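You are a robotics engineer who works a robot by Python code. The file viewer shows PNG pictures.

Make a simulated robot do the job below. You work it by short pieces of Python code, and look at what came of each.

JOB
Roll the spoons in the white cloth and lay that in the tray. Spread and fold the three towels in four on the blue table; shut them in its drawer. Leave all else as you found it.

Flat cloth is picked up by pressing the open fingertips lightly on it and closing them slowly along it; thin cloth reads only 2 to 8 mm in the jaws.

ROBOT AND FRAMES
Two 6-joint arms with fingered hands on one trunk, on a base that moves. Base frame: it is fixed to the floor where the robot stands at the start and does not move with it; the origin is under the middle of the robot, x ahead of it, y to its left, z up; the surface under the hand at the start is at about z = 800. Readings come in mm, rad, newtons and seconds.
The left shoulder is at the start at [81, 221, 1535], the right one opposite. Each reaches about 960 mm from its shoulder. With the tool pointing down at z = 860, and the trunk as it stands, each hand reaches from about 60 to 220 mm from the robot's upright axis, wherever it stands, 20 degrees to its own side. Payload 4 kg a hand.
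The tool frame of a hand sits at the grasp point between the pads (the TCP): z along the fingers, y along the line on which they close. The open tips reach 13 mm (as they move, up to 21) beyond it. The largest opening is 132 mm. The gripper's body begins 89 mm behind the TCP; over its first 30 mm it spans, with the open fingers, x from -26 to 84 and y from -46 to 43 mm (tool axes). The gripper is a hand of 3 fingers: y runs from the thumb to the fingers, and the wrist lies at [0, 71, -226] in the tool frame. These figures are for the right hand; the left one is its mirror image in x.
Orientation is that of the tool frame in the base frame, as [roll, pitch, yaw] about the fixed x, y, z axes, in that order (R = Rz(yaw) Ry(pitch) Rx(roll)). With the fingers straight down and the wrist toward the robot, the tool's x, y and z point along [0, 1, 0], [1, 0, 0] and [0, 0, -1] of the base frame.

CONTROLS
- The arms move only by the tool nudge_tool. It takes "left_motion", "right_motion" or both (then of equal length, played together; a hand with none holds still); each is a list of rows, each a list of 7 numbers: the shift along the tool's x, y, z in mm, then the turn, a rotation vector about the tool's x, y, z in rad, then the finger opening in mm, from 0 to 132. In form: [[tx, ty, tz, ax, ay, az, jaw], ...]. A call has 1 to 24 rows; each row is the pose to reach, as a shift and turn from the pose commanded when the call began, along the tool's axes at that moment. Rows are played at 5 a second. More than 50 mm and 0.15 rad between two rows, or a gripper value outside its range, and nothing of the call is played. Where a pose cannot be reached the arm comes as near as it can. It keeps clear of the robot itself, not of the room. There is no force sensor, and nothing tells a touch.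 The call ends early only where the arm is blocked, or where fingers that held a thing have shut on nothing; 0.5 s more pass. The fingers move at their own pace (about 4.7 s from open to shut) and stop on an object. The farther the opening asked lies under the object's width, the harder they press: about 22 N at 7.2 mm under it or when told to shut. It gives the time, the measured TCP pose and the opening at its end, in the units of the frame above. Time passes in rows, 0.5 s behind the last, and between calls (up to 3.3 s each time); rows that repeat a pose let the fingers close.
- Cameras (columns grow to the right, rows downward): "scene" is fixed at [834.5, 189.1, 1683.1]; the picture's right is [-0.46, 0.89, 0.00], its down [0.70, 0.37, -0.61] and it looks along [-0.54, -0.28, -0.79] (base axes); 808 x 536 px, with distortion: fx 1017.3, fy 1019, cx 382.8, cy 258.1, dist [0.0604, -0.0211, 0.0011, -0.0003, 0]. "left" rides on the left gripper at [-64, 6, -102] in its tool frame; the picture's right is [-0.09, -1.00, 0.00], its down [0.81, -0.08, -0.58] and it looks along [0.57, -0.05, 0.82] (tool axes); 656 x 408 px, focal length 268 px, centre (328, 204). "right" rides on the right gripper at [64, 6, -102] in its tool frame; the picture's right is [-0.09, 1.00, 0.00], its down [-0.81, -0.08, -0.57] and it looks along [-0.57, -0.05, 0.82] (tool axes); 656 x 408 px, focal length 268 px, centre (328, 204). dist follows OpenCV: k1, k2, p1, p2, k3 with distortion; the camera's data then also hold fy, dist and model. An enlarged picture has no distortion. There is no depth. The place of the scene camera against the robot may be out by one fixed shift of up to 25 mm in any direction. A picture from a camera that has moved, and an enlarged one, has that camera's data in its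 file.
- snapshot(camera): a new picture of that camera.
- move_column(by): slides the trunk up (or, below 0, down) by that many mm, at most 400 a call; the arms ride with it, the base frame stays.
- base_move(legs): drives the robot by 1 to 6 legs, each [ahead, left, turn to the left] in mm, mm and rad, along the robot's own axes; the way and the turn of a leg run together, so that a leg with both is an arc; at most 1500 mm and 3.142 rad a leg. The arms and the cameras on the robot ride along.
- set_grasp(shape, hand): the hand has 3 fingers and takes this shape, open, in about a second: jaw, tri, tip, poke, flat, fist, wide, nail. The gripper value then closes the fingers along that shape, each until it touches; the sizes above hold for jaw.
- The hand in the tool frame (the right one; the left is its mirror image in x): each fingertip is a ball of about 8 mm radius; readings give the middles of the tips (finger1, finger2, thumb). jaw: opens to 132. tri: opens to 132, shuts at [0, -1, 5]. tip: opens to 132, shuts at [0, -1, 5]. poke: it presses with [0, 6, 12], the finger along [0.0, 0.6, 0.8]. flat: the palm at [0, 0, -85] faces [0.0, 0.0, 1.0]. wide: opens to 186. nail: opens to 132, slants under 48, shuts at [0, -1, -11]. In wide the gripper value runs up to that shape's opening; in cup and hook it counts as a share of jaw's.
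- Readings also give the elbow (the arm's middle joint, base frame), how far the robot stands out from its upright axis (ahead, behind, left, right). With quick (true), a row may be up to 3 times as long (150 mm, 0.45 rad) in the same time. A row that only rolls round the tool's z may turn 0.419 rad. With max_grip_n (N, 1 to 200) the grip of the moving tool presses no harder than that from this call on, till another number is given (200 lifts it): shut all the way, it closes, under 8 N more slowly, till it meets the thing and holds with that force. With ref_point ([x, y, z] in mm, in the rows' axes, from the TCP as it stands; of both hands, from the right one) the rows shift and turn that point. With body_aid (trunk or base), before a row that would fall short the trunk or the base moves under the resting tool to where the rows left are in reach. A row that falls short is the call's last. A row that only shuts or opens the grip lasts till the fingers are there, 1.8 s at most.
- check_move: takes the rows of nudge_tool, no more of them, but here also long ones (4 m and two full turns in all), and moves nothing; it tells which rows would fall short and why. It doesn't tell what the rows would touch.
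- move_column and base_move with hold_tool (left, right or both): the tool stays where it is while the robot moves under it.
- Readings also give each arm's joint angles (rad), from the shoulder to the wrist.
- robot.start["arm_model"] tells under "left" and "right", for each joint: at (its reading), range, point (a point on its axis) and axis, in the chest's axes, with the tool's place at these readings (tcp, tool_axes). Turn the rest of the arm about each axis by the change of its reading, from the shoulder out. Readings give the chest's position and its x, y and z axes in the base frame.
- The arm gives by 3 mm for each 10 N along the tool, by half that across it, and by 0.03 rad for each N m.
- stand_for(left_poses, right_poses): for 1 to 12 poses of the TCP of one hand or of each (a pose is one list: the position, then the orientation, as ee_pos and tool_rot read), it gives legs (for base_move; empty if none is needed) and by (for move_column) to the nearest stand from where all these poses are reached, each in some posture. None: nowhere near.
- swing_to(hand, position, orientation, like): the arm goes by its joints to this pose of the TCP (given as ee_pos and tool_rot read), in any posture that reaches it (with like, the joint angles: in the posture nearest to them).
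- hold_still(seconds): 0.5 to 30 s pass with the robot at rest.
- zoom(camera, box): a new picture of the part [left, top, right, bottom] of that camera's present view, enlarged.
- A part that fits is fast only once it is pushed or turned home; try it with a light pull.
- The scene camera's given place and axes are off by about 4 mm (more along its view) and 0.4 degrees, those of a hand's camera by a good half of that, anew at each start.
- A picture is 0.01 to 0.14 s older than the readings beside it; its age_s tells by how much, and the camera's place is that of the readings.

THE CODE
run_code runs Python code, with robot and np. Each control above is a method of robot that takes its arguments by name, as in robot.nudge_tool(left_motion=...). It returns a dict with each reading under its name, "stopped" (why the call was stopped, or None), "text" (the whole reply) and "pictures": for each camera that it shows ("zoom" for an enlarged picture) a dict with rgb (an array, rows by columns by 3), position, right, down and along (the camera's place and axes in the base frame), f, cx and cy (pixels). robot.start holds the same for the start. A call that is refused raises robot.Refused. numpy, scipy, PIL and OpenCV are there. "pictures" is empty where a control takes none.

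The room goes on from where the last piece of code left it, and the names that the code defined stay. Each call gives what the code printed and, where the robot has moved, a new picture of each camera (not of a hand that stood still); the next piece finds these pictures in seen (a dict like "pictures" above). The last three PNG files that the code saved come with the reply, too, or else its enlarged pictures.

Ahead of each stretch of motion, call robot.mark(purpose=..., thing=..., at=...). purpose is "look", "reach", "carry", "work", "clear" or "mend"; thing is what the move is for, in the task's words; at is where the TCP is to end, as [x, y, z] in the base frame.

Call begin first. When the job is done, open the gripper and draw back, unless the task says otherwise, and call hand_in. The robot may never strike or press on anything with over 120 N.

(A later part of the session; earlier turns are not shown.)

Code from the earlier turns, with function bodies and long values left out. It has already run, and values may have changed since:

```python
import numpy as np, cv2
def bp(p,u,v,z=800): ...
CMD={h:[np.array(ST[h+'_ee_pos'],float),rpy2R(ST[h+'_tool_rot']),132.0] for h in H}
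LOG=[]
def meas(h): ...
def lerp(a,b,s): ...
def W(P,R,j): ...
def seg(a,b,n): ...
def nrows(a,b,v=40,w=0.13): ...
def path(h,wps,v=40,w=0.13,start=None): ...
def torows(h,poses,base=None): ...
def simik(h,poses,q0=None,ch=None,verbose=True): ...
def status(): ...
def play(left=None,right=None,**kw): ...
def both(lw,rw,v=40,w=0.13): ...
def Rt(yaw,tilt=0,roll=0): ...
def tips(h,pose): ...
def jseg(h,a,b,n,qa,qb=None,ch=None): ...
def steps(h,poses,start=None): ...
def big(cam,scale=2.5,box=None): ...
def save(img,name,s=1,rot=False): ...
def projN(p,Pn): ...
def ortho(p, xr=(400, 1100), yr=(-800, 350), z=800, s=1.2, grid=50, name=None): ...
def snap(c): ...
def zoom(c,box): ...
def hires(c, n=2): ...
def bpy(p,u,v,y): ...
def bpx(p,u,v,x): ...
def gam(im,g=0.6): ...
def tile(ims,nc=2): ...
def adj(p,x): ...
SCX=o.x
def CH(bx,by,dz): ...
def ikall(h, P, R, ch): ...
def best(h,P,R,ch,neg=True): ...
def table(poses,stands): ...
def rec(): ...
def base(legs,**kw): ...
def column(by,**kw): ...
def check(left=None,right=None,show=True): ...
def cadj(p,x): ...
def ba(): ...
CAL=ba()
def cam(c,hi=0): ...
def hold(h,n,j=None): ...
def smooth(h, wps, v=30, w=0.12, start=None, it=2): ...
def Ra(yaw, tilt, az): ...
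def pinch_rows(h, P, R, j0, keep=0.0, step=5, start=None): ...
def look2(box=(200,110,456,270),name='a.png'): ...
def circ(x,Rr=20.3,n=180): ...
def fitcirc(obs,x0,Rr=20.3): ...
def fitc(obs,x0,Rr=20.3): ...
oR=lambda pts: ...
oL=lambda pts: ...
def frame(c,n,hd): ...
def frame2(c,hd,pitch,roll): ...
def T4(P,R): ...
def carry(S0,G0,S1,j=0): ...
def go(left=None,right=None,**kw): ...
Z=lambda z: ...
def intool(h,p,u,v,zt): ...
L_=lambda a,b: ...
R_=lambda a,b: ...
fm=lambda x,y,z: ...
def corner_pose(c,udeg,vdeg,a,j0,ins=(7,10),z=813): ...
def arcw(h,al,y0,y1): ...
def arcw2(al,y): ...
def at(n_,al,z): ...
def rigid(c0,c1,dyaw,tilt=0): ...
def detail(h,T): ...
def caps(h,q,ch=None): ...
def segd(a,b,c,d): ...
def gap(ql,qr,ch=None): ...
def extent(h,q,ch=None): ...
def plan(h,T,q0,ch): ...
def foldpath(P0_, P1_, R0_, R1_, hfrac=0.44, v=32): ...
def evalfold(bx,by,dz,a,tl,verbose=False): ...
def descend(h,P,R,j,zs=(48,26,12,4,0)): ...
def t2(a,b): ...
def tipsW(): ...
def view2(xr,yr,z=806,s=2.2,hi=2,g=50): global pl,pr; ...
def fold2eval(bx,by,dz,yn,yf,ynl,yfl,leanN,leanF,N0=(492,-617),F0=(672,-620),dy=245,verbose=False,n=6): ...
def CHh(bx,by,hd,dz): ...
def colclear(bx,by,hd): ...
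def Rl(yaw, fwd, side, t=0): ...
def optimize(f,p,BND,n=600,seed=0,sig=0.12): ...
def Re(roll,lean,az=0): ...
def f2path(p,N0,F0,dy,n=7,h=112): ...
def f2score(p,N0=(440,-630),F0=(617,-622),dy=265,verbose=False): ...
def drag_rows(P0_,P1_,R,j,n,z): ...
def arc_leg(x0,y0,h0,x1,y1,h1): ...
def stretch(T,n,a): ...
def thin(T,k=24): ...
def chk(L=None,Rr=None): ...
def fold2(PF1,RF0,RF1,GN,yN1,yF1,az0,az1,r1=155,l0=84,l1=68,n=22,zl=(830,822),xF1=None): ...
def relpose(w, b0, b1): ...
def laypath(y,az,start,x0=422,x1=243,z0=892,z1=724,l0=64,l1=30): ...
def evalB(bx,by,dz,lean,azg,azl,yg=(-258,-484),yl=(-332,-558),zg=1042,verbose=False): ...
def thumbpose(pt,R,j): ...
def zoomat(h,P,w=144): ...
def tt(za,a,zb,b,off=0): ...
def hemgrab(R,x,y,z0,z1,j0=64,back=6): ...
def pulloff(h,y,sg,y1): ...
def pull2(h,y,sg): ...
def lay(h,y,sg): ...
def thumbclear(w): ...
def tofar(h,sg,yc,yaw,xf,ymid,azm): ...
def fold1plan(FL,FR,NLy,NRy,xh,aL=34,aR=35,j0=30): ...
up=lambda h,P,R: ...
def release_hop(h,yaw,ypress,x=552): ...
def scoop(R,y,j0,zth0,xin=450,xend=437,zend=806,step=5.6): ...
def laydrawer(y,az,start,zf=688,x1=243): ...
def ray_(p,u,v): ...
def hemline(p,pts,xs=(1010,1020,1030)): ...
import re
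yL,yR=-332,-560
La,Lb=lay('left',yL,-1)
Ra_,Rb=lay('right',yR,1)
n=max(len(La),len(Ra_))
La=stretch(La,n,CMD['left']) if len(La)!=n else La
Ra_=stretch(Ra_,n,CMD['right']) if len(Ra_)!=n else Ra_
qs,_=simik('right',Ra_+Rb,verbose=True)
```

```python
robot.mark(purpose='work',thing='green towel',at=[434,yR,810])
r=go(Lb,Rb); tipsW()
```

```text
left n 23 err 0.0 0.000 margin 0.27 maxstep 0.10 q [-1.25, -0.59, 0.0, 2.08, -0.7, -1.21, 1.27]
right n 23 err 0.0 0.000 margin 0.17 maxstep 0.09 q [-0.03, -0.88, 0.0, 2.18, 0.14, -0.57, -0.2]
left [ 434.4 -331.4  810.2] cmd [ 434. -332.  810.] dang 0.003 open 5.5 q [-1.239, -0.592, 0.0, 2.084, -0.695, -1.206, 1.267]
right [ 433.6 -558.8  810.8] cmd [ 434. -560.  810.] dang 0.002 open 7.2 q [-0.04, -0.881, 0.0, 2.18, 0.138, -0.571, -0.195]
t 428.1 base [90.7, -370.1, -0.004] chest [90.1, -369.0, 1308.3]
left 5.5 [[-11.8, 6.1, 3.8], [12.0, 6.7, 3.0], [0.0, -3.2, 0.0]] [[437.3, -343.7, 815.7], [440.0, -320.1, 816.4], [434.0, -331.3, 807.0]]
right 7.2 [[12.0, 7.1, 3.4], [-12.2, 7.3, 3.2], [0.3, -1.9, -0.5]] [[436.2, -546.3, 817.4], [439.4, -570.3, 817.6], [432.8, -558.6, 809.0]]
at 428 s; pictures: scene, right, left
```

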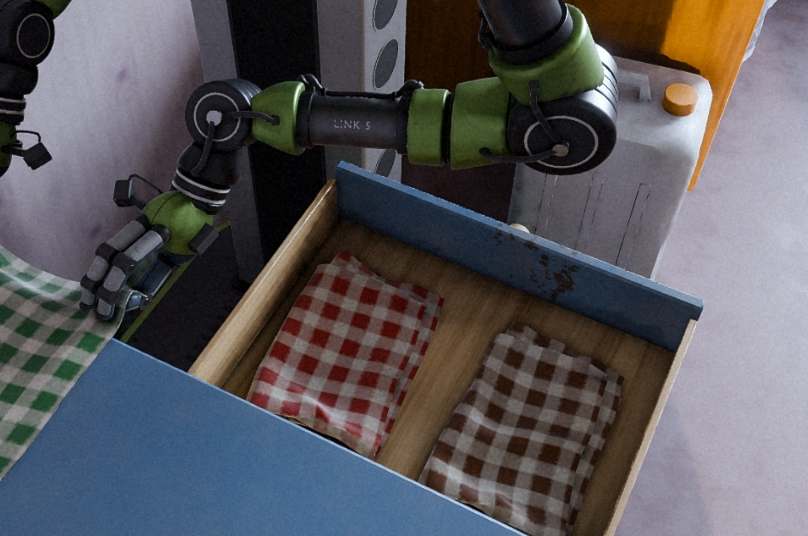

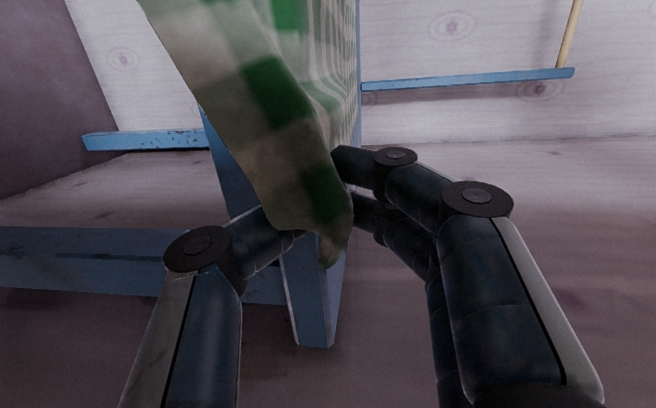

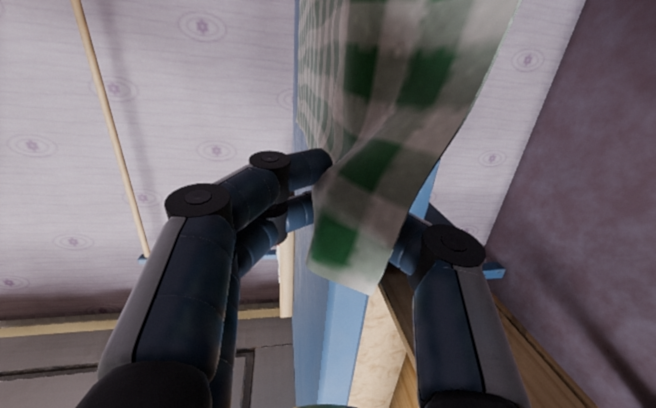

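```python
TLf=tofar('left',-1,-334,-146,838,-290,-5); TRf=tofar('right',1,-560,146,838,-578,12)
print(len(TLf),len(TRf))
n=max(len(TLf),len(TRf))
if len(TLf)<n: TLf=TLf[:5]+stretch(TLf[5:],n-5,TLf[4])
if len(TRf)<n: TRf=TRf[:5]+stretch(TRf[5:],n-5,TRf[4])
print(check(TLf,TRf))
ql,_=simik('left',TLf,verbose=False); qr,_=simik('right',TRf,verbose=False)
print([round(gap(a,b)[0]) for a,b in zip(ql,qr)]); print([round(extent('right',q)[0][1]) for q in qr])
robot.mark(purpose='clear',thing='green towel',at=TRf[6][0].tolist())
r=go(TLf[:7],TRf[:7])
```

```text
29 28
left n 29 err 0.0 0.000 margin 0.09 maxstep 0.26 q [-0.32, 0.9, 0.0, 0.83, -0.5, -1.35, -2.2]
right n 29 err 0.0 0.000 margin 0.07 maxstep 0.20 q [-0.11, 0.78, 0.0, 1.05, -0.39, -1.34, -2.46]
True
[86, 86, 86, 86, 86, 86, 87, 89, 95, 106, 120, 125, 116, 107, 98, 90, 83, 76, 68, 59, 47, 34, 24, 21, 24, 29, 32, 34, 33]
[-667, -667, -668, -669, -672, -677, -679, -679, -678, -677, -677, -676, -675, -673, -671, -669, -666, -662, -658, -654, -650, -645, -641, -638, -637, -637, -637, -636, -636]
left n 7 err 0.0 0.000 margin 0.28 maxstep 0.17 q [-1.27, -0.6, 0.0, 2.29, -0.57, -1.43, 1.12]
right n 7 err 0.0 0.000 margin 0.18 maxstep 0.16 q [-0.06, -0.95, 0.0, 2.39, 0.05, -0.81, -0.13]
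left [ 415.2 -330.8  854.7] cmd [ 415.12 -332.    855.  ] dang 0.006 open 38.2 q [-1.281, -0.614, 0.0, 2.293, -0.571, -1.426, 1.133]
right [ 414.1 -559.4  853.6] cmd [ 414.3  -560.    853.29] dang 0.002 open 39.1 q [-0.077, -0.965, 0.0, 2.391, 0.045, -0.798, -0.113]
t 430.0 base [90.7, -370.1, -0.004] chest [90.1, -369.0, 1308.3]
at 430 s; pictures: scene, right, left
```

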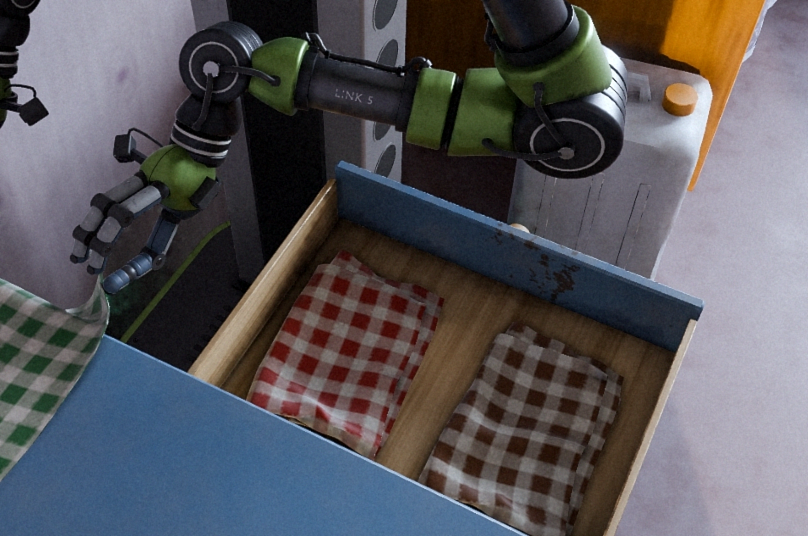

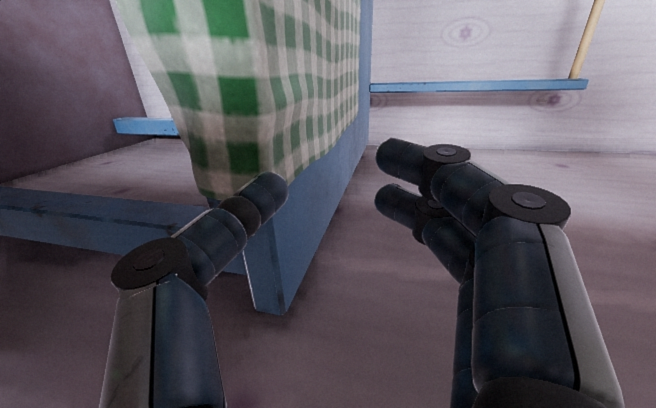

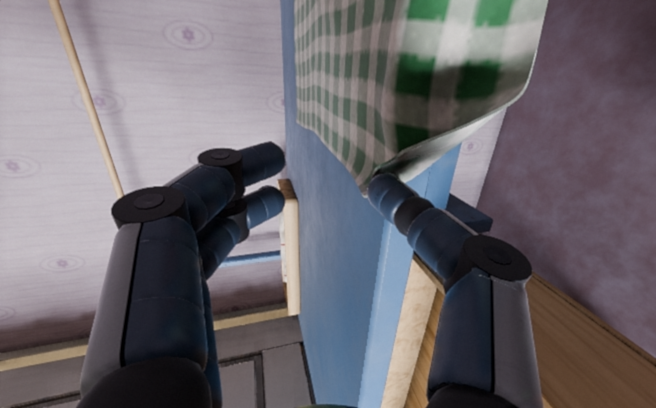

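```python
a=zoom('scene',[0,200,240,400]); pl=cam('left'); pr=cam('right')
save(tile([gam(a['rgb'])]),'a.png'); save(tile([gam(pl['rgb']),gam(pr['rgb'])]),'b.png')
```

```text
at 433 s; pictures: a.png, b.png
```

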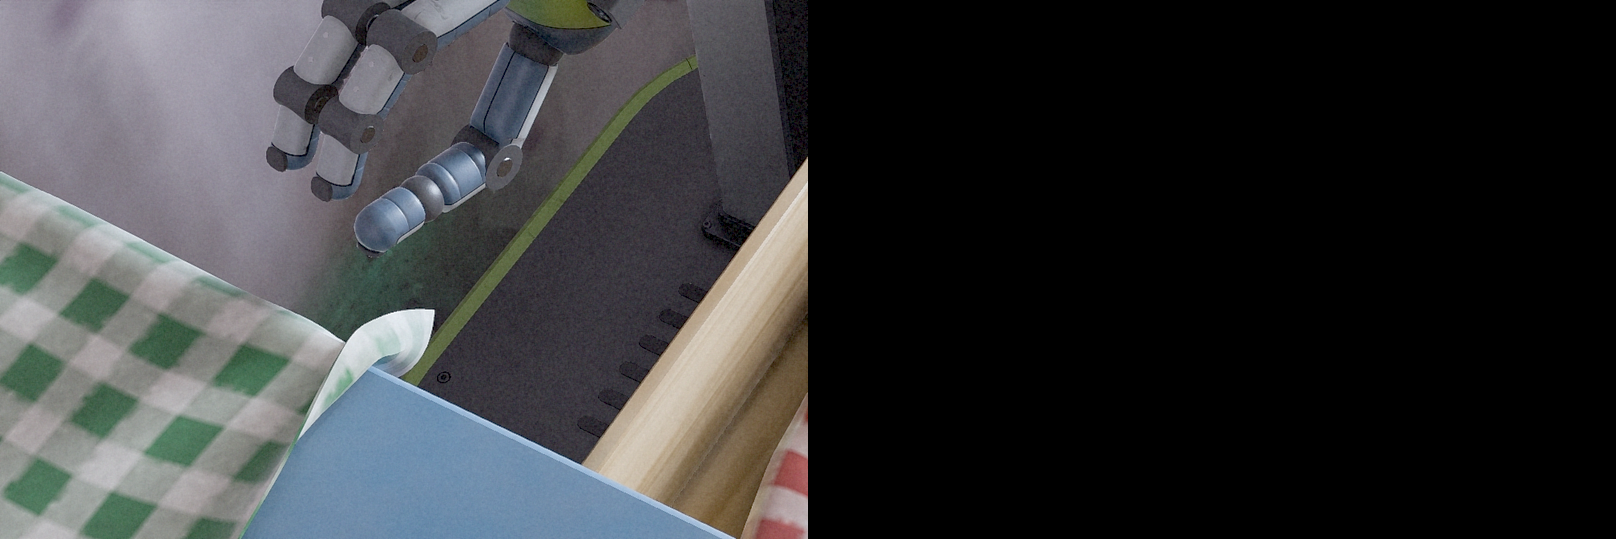

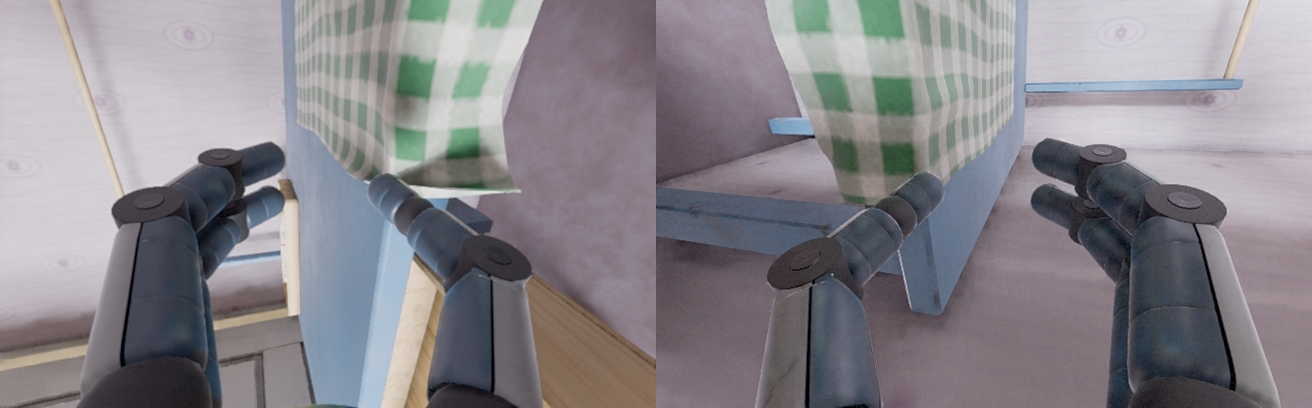

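```python
robot.mark(purpose='reach',thing='green towel',at=TRf[-1][0].tolist())
r=go(TLf[7:],TRf[7:])
view2((700,940),(-660,-260),z=804,s=2.0)
```

```text
left n 22 err 0.0 0.000 margin 0.09 maxstep 0.26 q [-0.32, 0.9, 0.0, 0.83, -0.5, -1.35, -2.2]
right n 22 err 0.0 0.000 margin 0.07 maxstep 0.21 q [-0.11, 0.78, 0.0, 1.05, -0.39, -1.34, -2.46]
left [ 838.6 -333.1  889.9] cmd [ 838. -334.  890.] dang 0.004 open 29.8 q [-0.326, 0.86, 0.0, 0.906, -0.503, -1.377, -2.21]
right [ 838.2 -559.5  890.1] cmd [ 838. -560.  890.] dang 0.005 open 30.8 q [-0.11, 0.757, 0.0, 1.103, -0.394, -1.365, -2.468]
t 438.4 base [90.7, -370.1, -0.004] chest [95.5, -369.8, 1308.3]
at 438 s; pictures: scene, right, left, a.png
```

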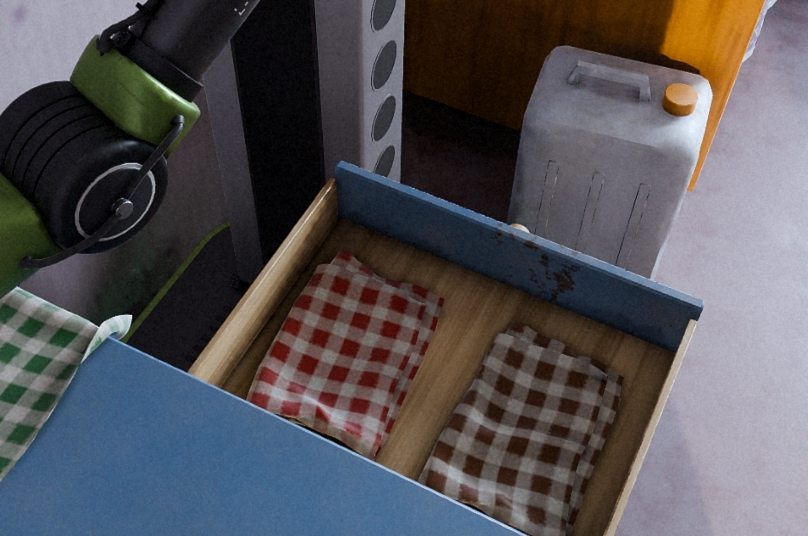

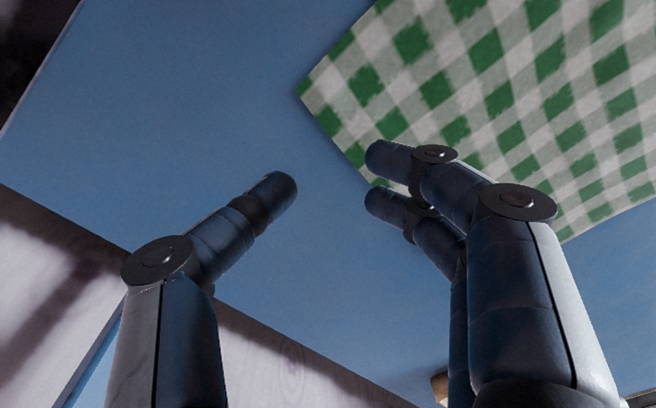

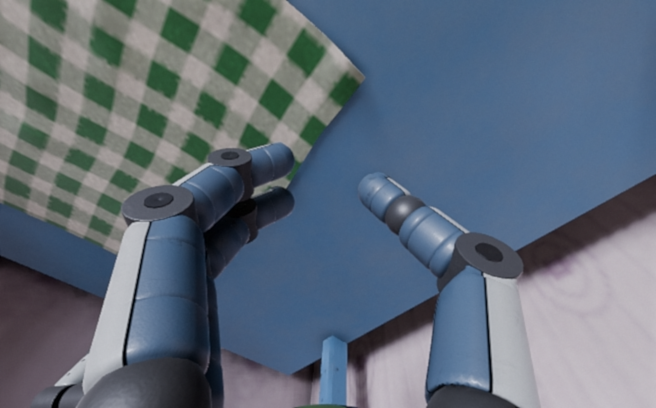

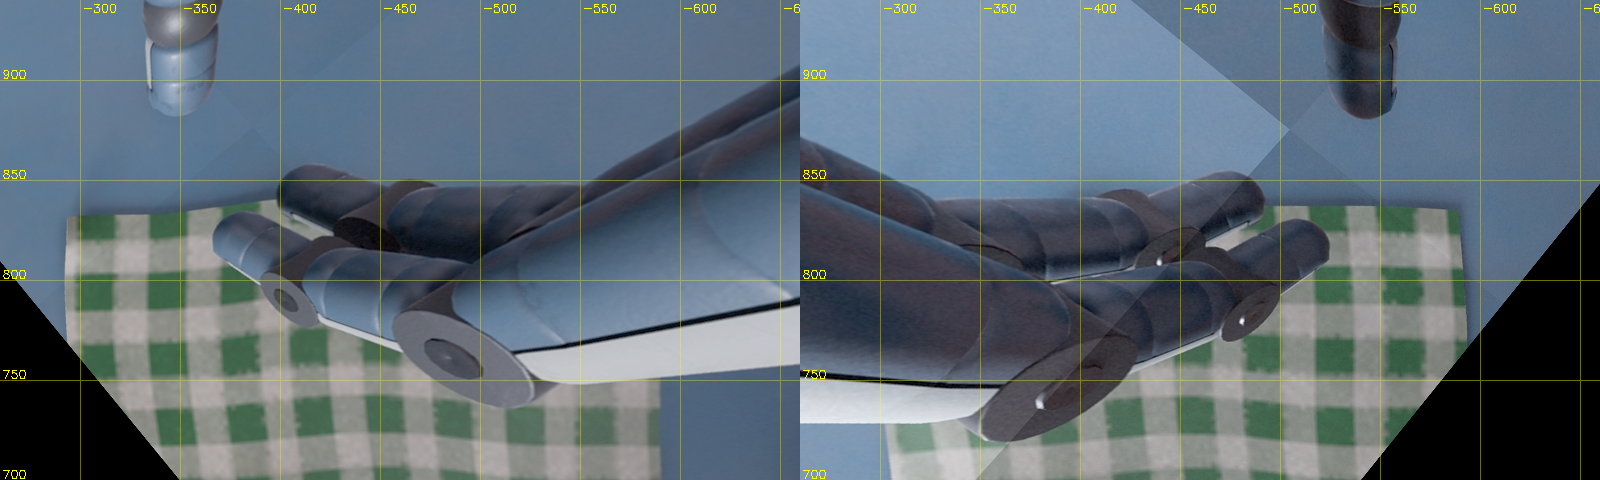

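```python
status()
view2((420,900),(-660,-240),z=803,s=1.7,hi=2)
sc=zoom('scene',[0,250,200,500]); save(gam(sc['rgb']),'b.png')
```

```text
left [ 838.6 -333.1  889.9] cmd [ 838. -334.  890.] dang 0.004 open 29.8 q [-0.326, 0.86, 0.0, 0.906, -0.503, -1.377, -2.21]
right [ 838.2 -559.5  890.1] cmd [ 838. -560.  890.] dang 0.005 open 30.8 q [-0.11, 0.757, 0.0, 1.103, -0.394, -1.365, -2.468]
t 438.4 base [90.7, -370.1, -0.004] chest [95.5, -369.8, 1308.3]
at 438 s; pictures: a.png, b.png
```

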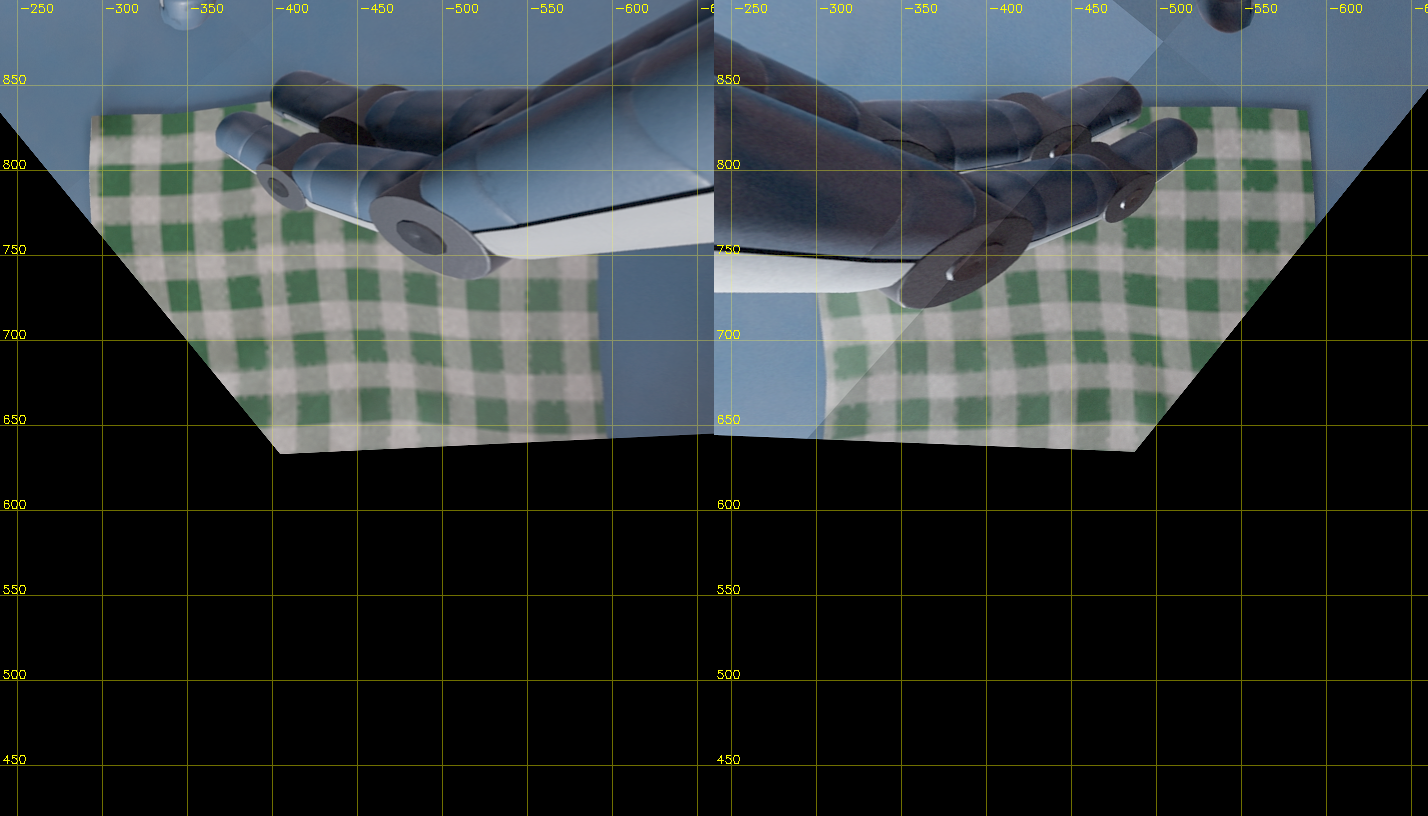

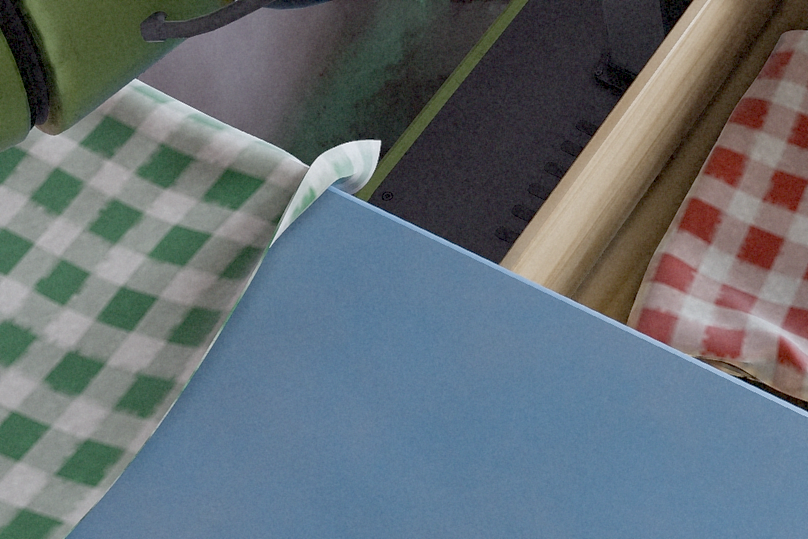

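```python
RpL=Ra(-146,2,-146); RpR=Ra(146,2,146)
L=descend('left',np.array([799,-328,813.]),RpL,30); Rr=descend('right',np.array([801,-559,813.]),RpR,30)
print(len(L),len(Rr),check(L,Rr),colclear(157,-374,0))
robot.mark(purpose='reach',thing='green towel',at=[801,-559,813])
r=go(L,Rr); tipsW()
```

```text
left n 5 err 0.0 0.000 margin 0.66 maxstep 0.07 q [-0.35, 0.69, 0.0, 0.99, -0.55, -1.29, -2.14]
right n 5 err 0.0 0.000 margin 0.56 maxstep 0.07 q [-0.12, 0.59, 0.0, 1.16, -0.44, -1.25, -2.4]
5 5 True 12.0
left n 5 err 0.0 0.000 margin 0.66 maxstep 0.07 q [-0.35, 0.69, 0.0, 0.99, -0.55, -1.29, -2.14]
right n 5 err 0.0 0.000 margin 0.56 maxstep 0.07 q [-0.12, 0.59, 0.0, 1.16, -0.44, -1.25, -2.4]
left [ 799.8 -326.9  815.7] cmd [ 799. -328.  813.] dang 0.008 open 29.8 q [-0.347, 0.681, 0.0, 1.012, -0.548, -1.3, -2.147]
right [ 801.1 -558.5  815.6] cmd [ 801. -559.  813.] dang 0.004 open 31.2 q [-0.127, 0.585, 0.0, 1.18, -0.44, -1.255, -2.403]
t 439.9 base [90.7, -370.1, -0.004] chest [93.6, -369.6, 1308.5]
left 29.8 [[-12.5, 22.6, 5.3], [11.9, 23.5, 5.4], [0.1, -23.6, 4.0]] [[774.0, -329.3, 811.0], [786.9, -350.0, 811.1], [819.3, -313.8, 811.0]]
right 31.2 [[11.7, 22.5, 4.0], [-12.3, 23.2, 5.1], [0.3, -24.2, 3.4]] [[775.8, -555.6, 812.3], [788.6, -535.3, 811.2], [820.9, -572.2, 811.4]]
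at 440 s; pictures: scene, right, left
```

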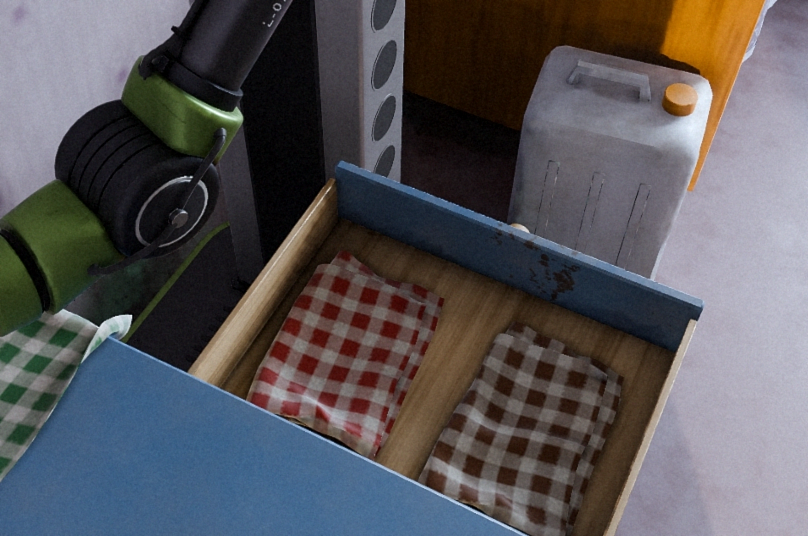

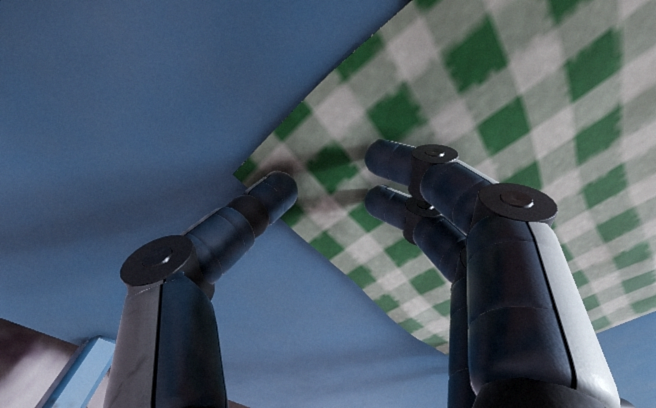

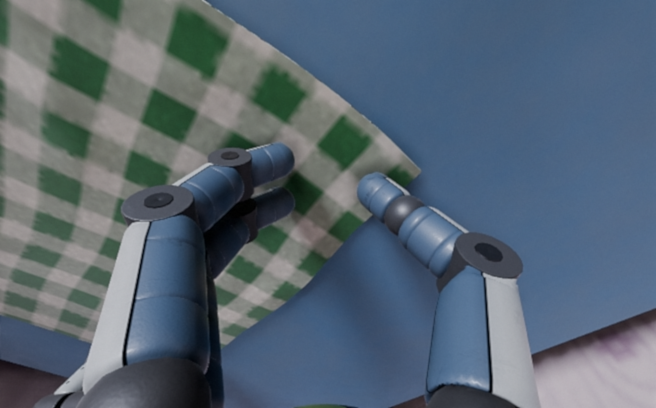

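```python
robot.mark(purpose='work',thing='green towel',at=[867,-563,815])
r=base([[66,-3,0]])
CMD['left'][2]=30; CMD['right'][2]=30
status(); tipsW()
sc=zoom('scene',[0,250,200,500]); save(gam(sc['rgb']),'b.png')
```

```text
base None [155.0, -379.6, -0.009]
left [ 864.1 -332.3  815.8] cmd [ 864.1 -332.3  815.8] dang 0.000 open 31.0 q [-0.347, 0.684, 0.0, 1.007, -0.55, -1.3, -2.145]
right [ 864.9 -563.7  816. ] cmd [ 864.9 -563.7  816. ] dang 0.000 open 30.4 q [-0.127, 0.585, 0.0, 1.178, -0.443, -1.255, -2.402]
t 441.5 base [155.0, -379.6, -0.009] chest [157.2, -373.5, 1308.4]
left 31.0 [[-12.5, 22.6, 5.3], [11.9, 23.5, 5.4], [-0.1, -24.5, 3.9]] [[838.3, -334.7, 811.1], [851.2, -355.4, 811.1], [884.3, -318.6, 811.2]]
right 30.4 [[11.7, 22.5, 4.0], [-12.3, 23.2, 5.1], [-0.2, -24.9, 3.7]] [[839.6, -560.7, 812.7], [852.5, -540.4, 811.6], [885.5, -577.4, 811.6]]
at 442 s; pictures: scene, right, left, b.png
```

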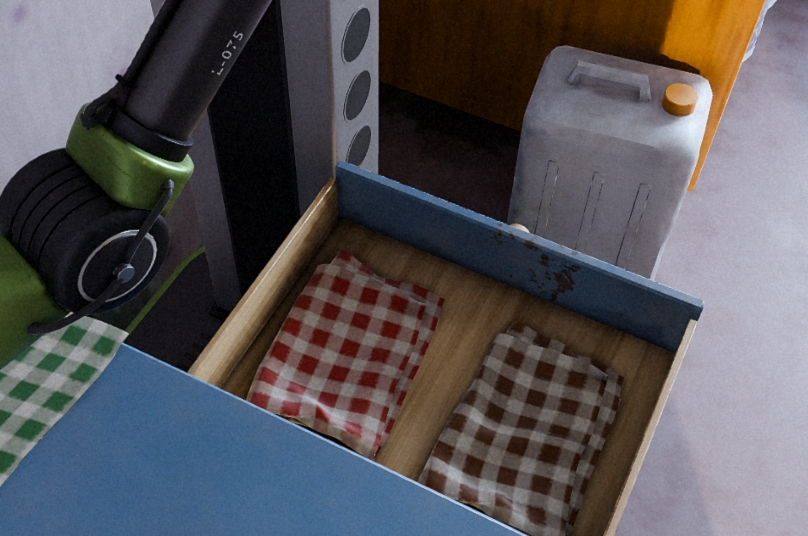

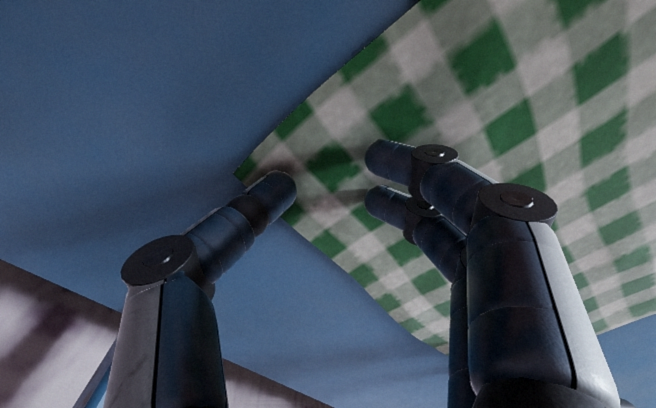

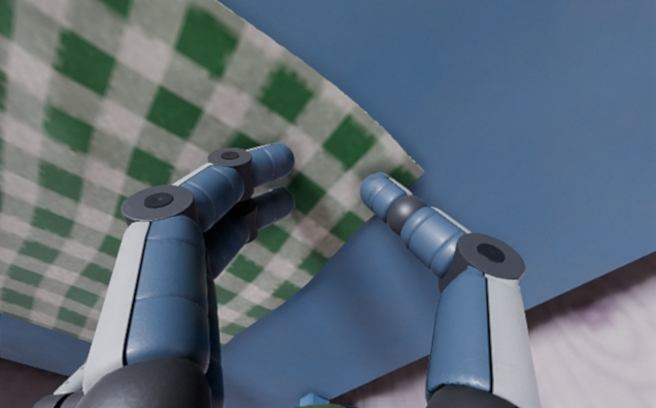

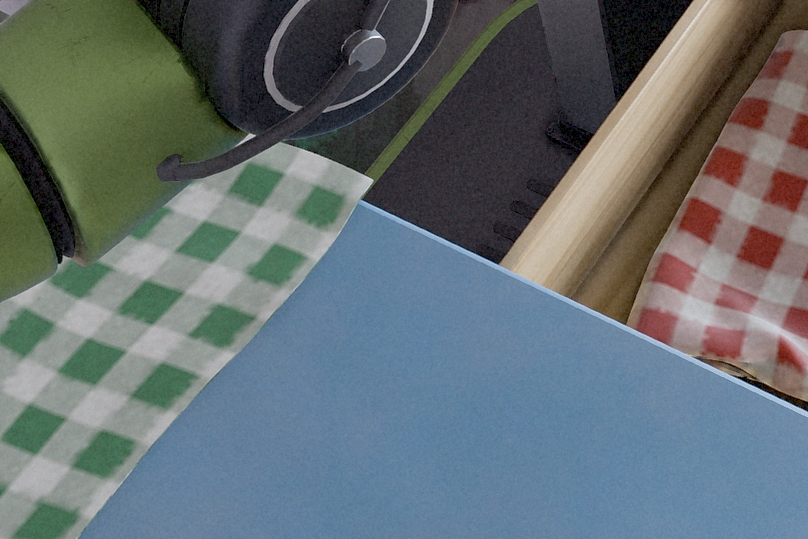

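```python
sca=adj(sc,SCX)
print('NL',bp(sca,372,180,804),'edge',bp(sca,359,202,800.5),bp(sca,285,142,804), 'side',bp(sca,305,278,803),bp(sca,80,538,803))
view2((740,940),(-640,-260),z=803,s=2.1,hi=2)
pl_=cadj(seen['left'],CAL['left']) if False else pl
print(bp(pl,2*423,2*173,803) if pl['rgb'].shape[1]>700 else bp(pl,423,173,803), bp(pr,2*233,2*174,803) if pr['rgb'].shape[1]>700 else bp(pr,233,174,803), pl['rgb'].shape)
```

```text
NL [ 445.64 -294.65  804.  ] edge [ 456.81 -294.69  800.5 ] [ 447.21 -343.68  804.  ] side [ 502.32 -290.45  803.  ] [ 646.95 -296.57  803.  ]
[ 897.85 -299.01  803.  ] [ 898.18 -593.71  803.  ] (816, 1312, 3)
at 442 s; pictures: a.png
```

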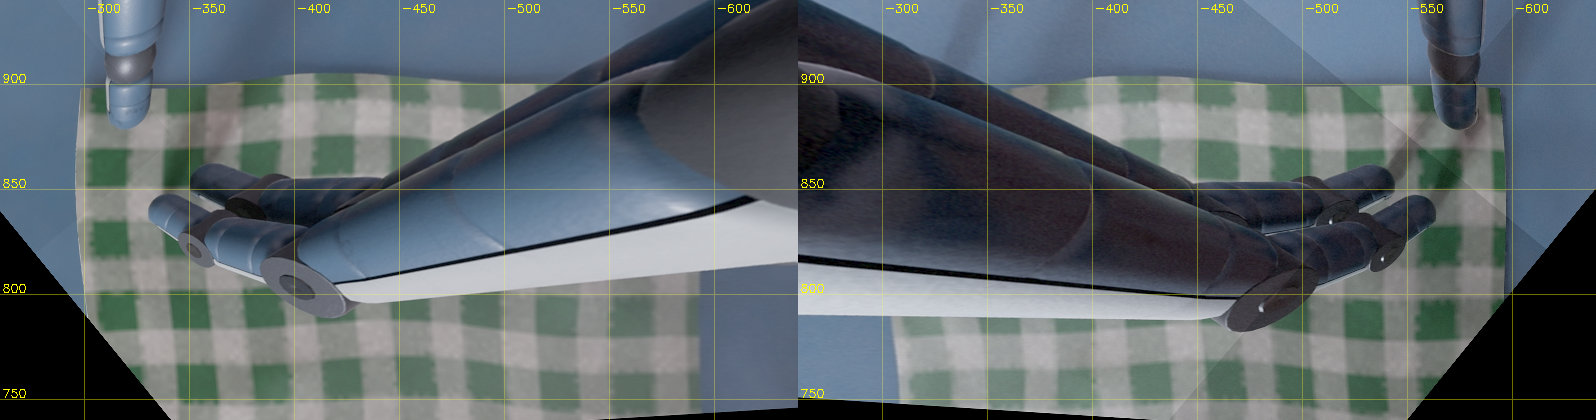

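```python
FL=np.array([909,-299,803.]); FR=np.array([909,-594,803.])
PL,RL,PR,RR,pL,pR,TL,TR=fold1plan(FL,FR,-296,-594,455)
print(PL,PR,pL[-1][0],pR[-1][0])
def slidelift(h,P,R):
    P0,R0_,_=CMD[h]; a=P0.copy(); a[2]=813
    return [W(a+[5,0,0],R0_,30),W(a+[11,0,0],R0_,30),W(a+[11,0,7],R0_,30),W([(a[0]+11+P[0])/2,(a[1]+P[1])/2,828],lerp(W(a,R0_,0),W(a,R,0),0.5)[1],30),W([P[0],P[1],832],R,30)]
L=slidelift('left',PL,RL); Rr=slidelift('right',PR,RR)
robot.mark(purpose='work',thing='green towel',at=Rr[-1][0].tolist())
r=go(L,Rr)
view2((740,950),(-640,-260),z=803,s=2.1,hi=2)
sc=zoom('scene',[0,250,200,500]); save(gam(sc['rgb']),'b.png')
```

```text
[ 881.52 -323.14  812.3 ] [ 881.75 -569.52  812.5 ] [ 869.91 -330.97  812.3 ] [ 870.28 -561.49  812.5 ]
left n 5 err 0.0 0.000 margin 0.72 maxstep 0.07 q [-0.31, 0.78, 0.0, 0.89, -0.5, -1.29, -2.18]
right n 5 err 0.0 0.000 margin 0.58 maxstep 0.06 q [-0.09, 0.71, 0.0, 1.02, -0.38, -1.28, -2.42]
left [ 882.2 -323.2  831.7] cmd [ 881.52 -323.14  832.  ] dang 0.004 open 30.2 q [-0.309, 0.757, 0.0, 0.932, -0.494, -1.309, -2.187]
right [ 882.1 -570.1  832.2] cmd [ 881.75 -569.52  832.  ] dang 0.004 open 30.0 q [-0.093, 0.691, 0.0, 1.058, -0.374, -1.297, -2.428]
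t 443.1 base [155.3, -379.6, -0.009] chest [159.6, -373.9, 1308.3]
at 443 s; pictures: scene, right, left, a.png, b.png
```

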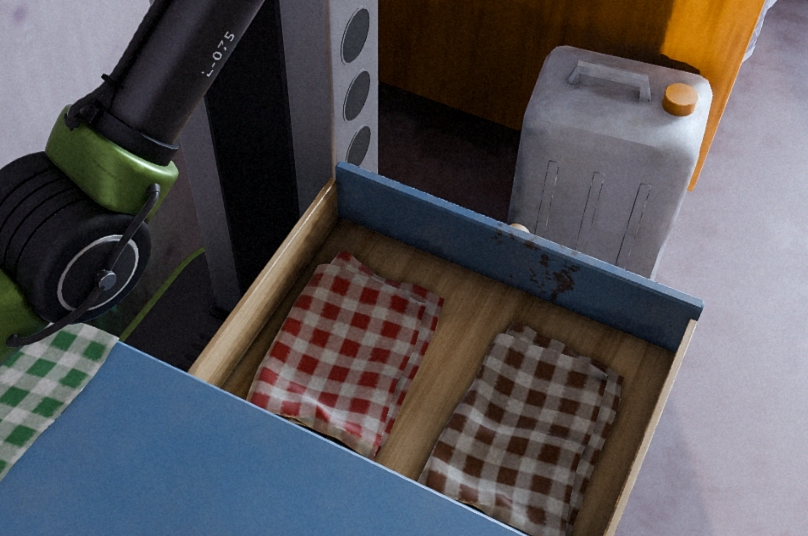

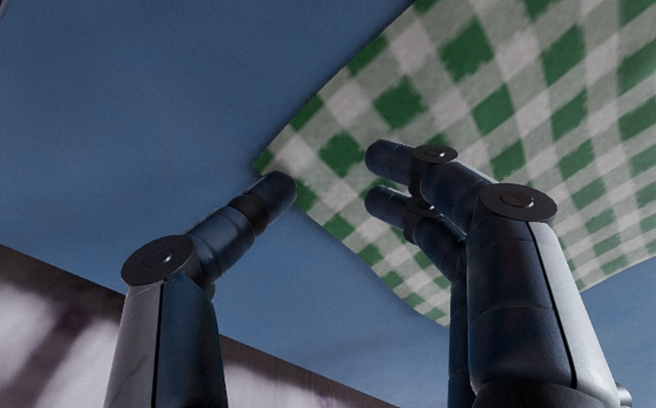

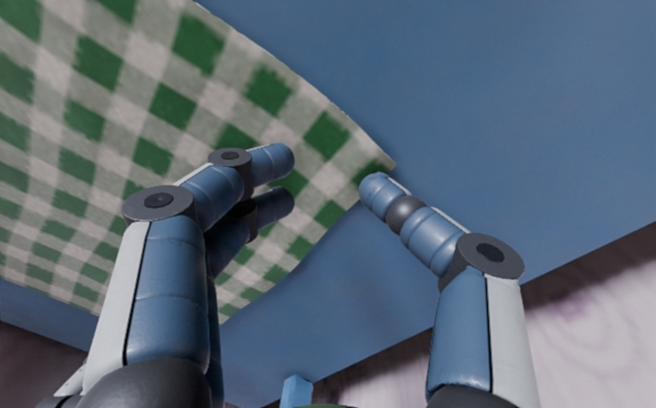

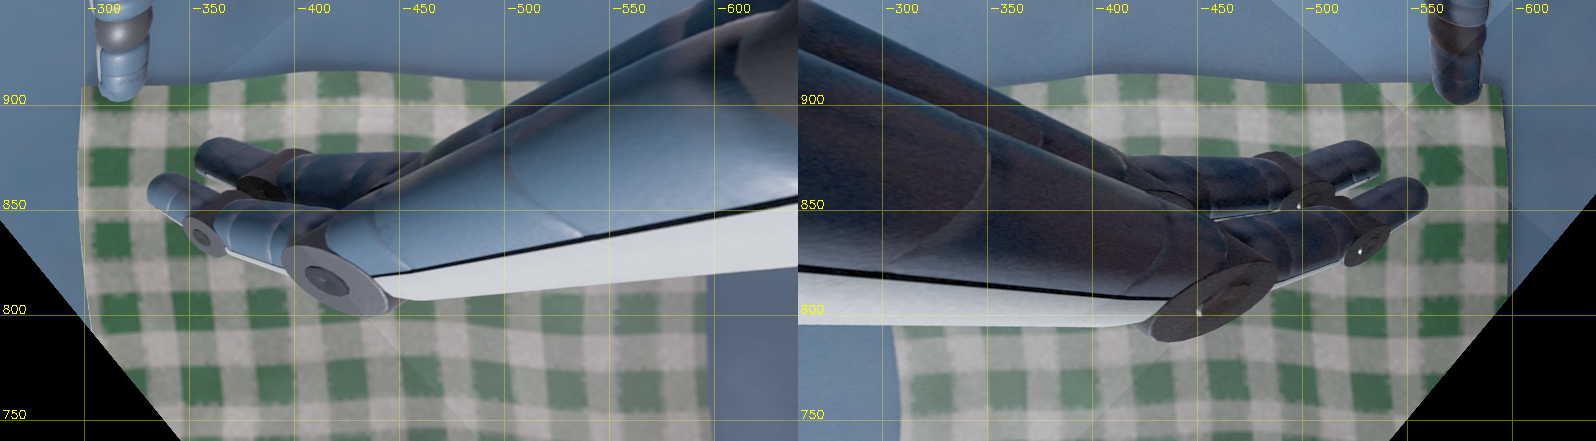

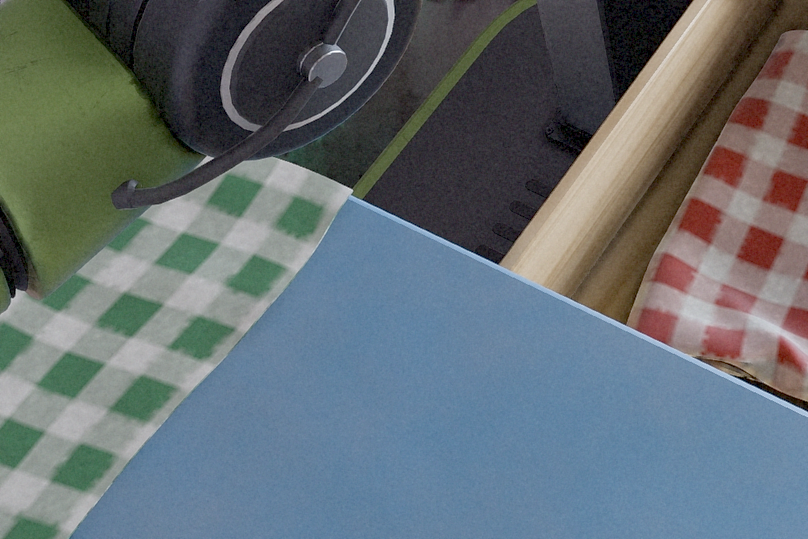

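```python
sca=adj(sc,SCX); NL=bp(sca,352,190,803); print('NL',NL,bp(sca,270,157,803))
FL=np.array([909,-299,803.]); FR=np.array([910,-594,803.])
PL,RL,PR,RR,pL,pR,TL,TR=fold1plan(FL,FR,-300,-596,455)
L=descend('left',PL,RL,30)+pL; Rr=descend('right',PR,RR,30)+pR
print(len(L),len(Rr),check(L+TL,Rr+TR))
ql,_=simik('left',L+TL,verbose=False); qr,_=simik('right',Rr+TR,verbose=False)
print([round(gap(a,b)[0]) for a,b in zip(ql,qr)]); print([round(extent('right',q)[0][1]) for q in qr])
robot.mark(purpose='reach',thing='green towel',at=Rr[-1][0].tolist())
r=go(L,Rr,max_grip_n=20); tipsW()
a,b=look2()
```

```text
NL [ 454.02 -300.12  803.  ] [ 456.88 -345.27  803.  ]
left n 32 err 0.0 0.000 margin 0.17 maxstep 0.12 q [-0.92, -0.32, 0.0, 2.29, -0.74, -1.58, -2.08]
right n 32 err 0.0 0.000 margin 0.02 maxstep 0.12 q [-0.17, -0.55, 0.0, 2.46, -0.2, -1.2, -2.69]
11 11 True
[60, 60, 60, 58, 55, 53, 51, 49, 46, 44, 44, 42, 42, 42, 42, 43, 44, 45, 47, 49, 52, 55, 58, 62, 65, 69, 72, 76, 79, 82, 84, 87]
[-647, -647, -647, -646, -645, -644, -644, -643, -643, -643, -643, -643, -643, -644, -644, -645, -646, -646, -647, -648, -650, -652, -655, -660, -665, -671, -677, -683, -688, -692, -694, -695]
left n 11 err 0.0 0.000 margin 0.73 maxstep 0.05 q [-0.33, 0.74, 0.0, 0.91, -0.51, -1.28, -2.15]
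right n 11 err 0.0 0.000 margin 0.59 maxstep 0.05 q [-0.11, 0.66, 0.0, 1.05, -0.39, -1.27, -2.4]
left [ 870.5 -331.1  812.8] cmd [ 869.91 -330.97  812.3 ] dang 0.004 open 4.2 q [-0.328, 0.728, 0.0, 0.93, -0.504, -1.29, -2.155]
right [ 873.  -561.9  815. ] cmd [ 871.28 -561.49  812.5 ] dang 0.004 open 0.0 q [-0.108, 0.658, 0.0, 1.065, -0.384, -1.272, -2.403]
t 445.9 base [155.2, -379.6, -0.009] chest [158.5, -373.7, 1308.4]
left 4.2 [[-12.4, 3.8, 3.1], [12.0, 3.1, 1.3], [0.6, -3.6, 0.5]] [[860.2, -323.1, 810.0], [874.6, -342.8, 811.8], [873.8, -329.6, 812.0]]
right 0.0 [[12.0, 4.3, 5.4], [-12.3, 5.6, 6.5], [0.1, -5.7, 3.7]] [[862.1, -568.9, 810.1], [874.9, -548.2, 809.2], [877.2, -565.0, 810.7]]
at 446 s; pictures: scene, right, left, a.png
```

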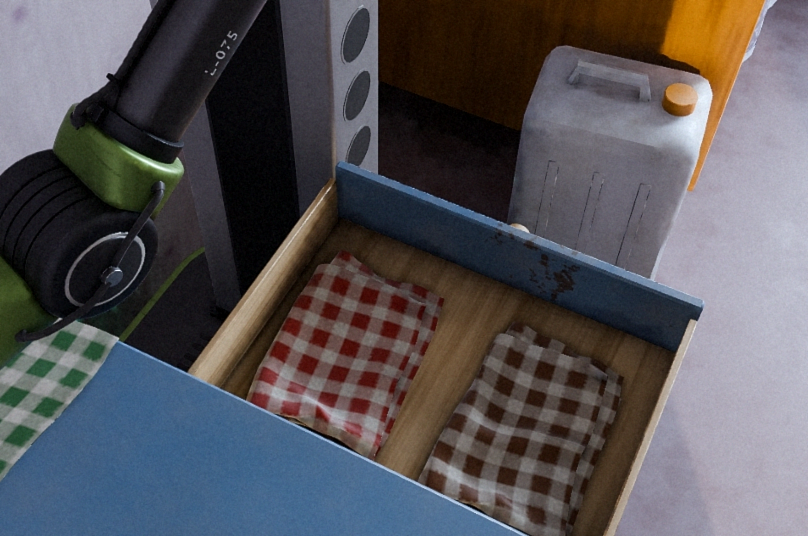

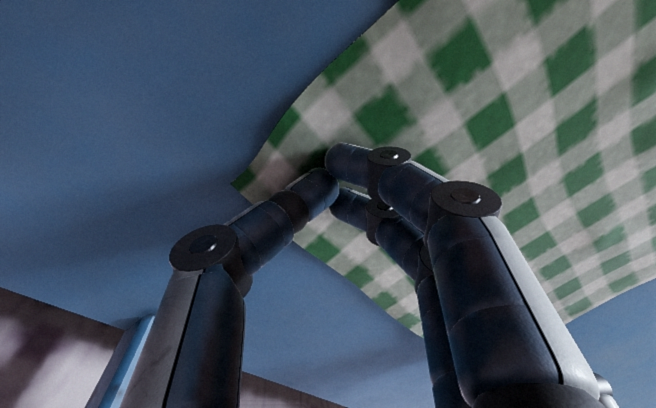

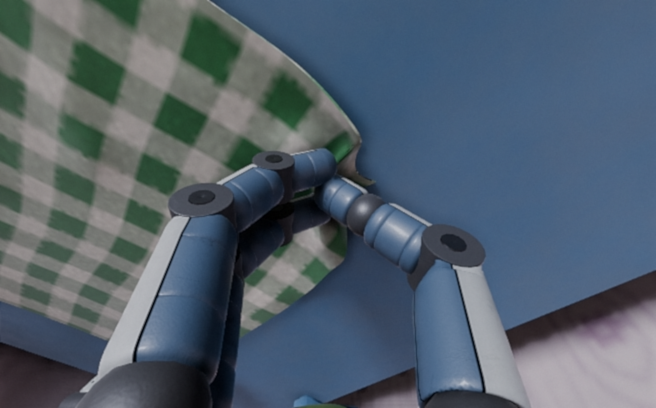

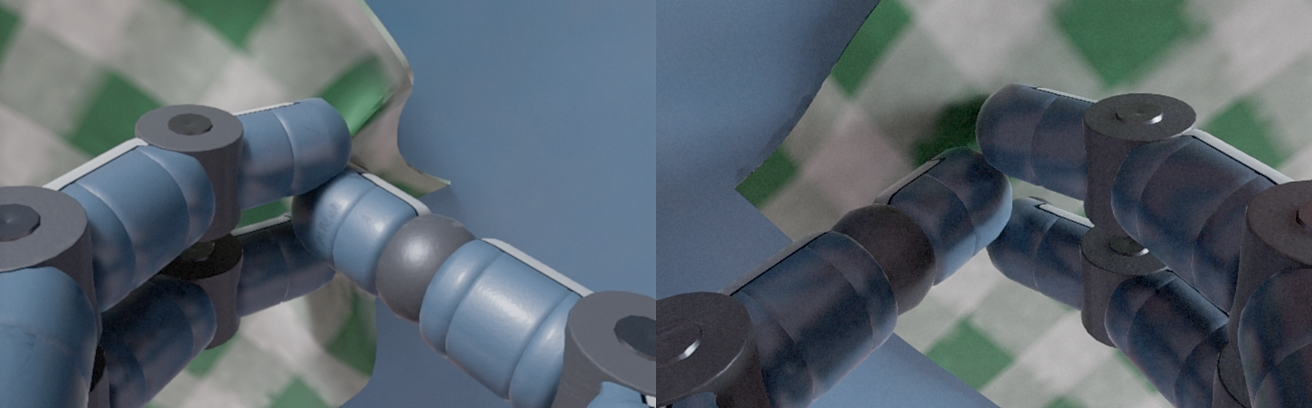

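```python
a=zoom('right',[270,120,400,230]); b=cam('right',2)
save(tile([gam(a['rgb']),gam(ortho(b,(820,950),(-630,-480),803,4,25))]),'a.png')
print(bp(b,2*231,2*183,803))
```

```text
[ 906.69 -590.46  803.  ]
at 446 s; pictures: a.png
```

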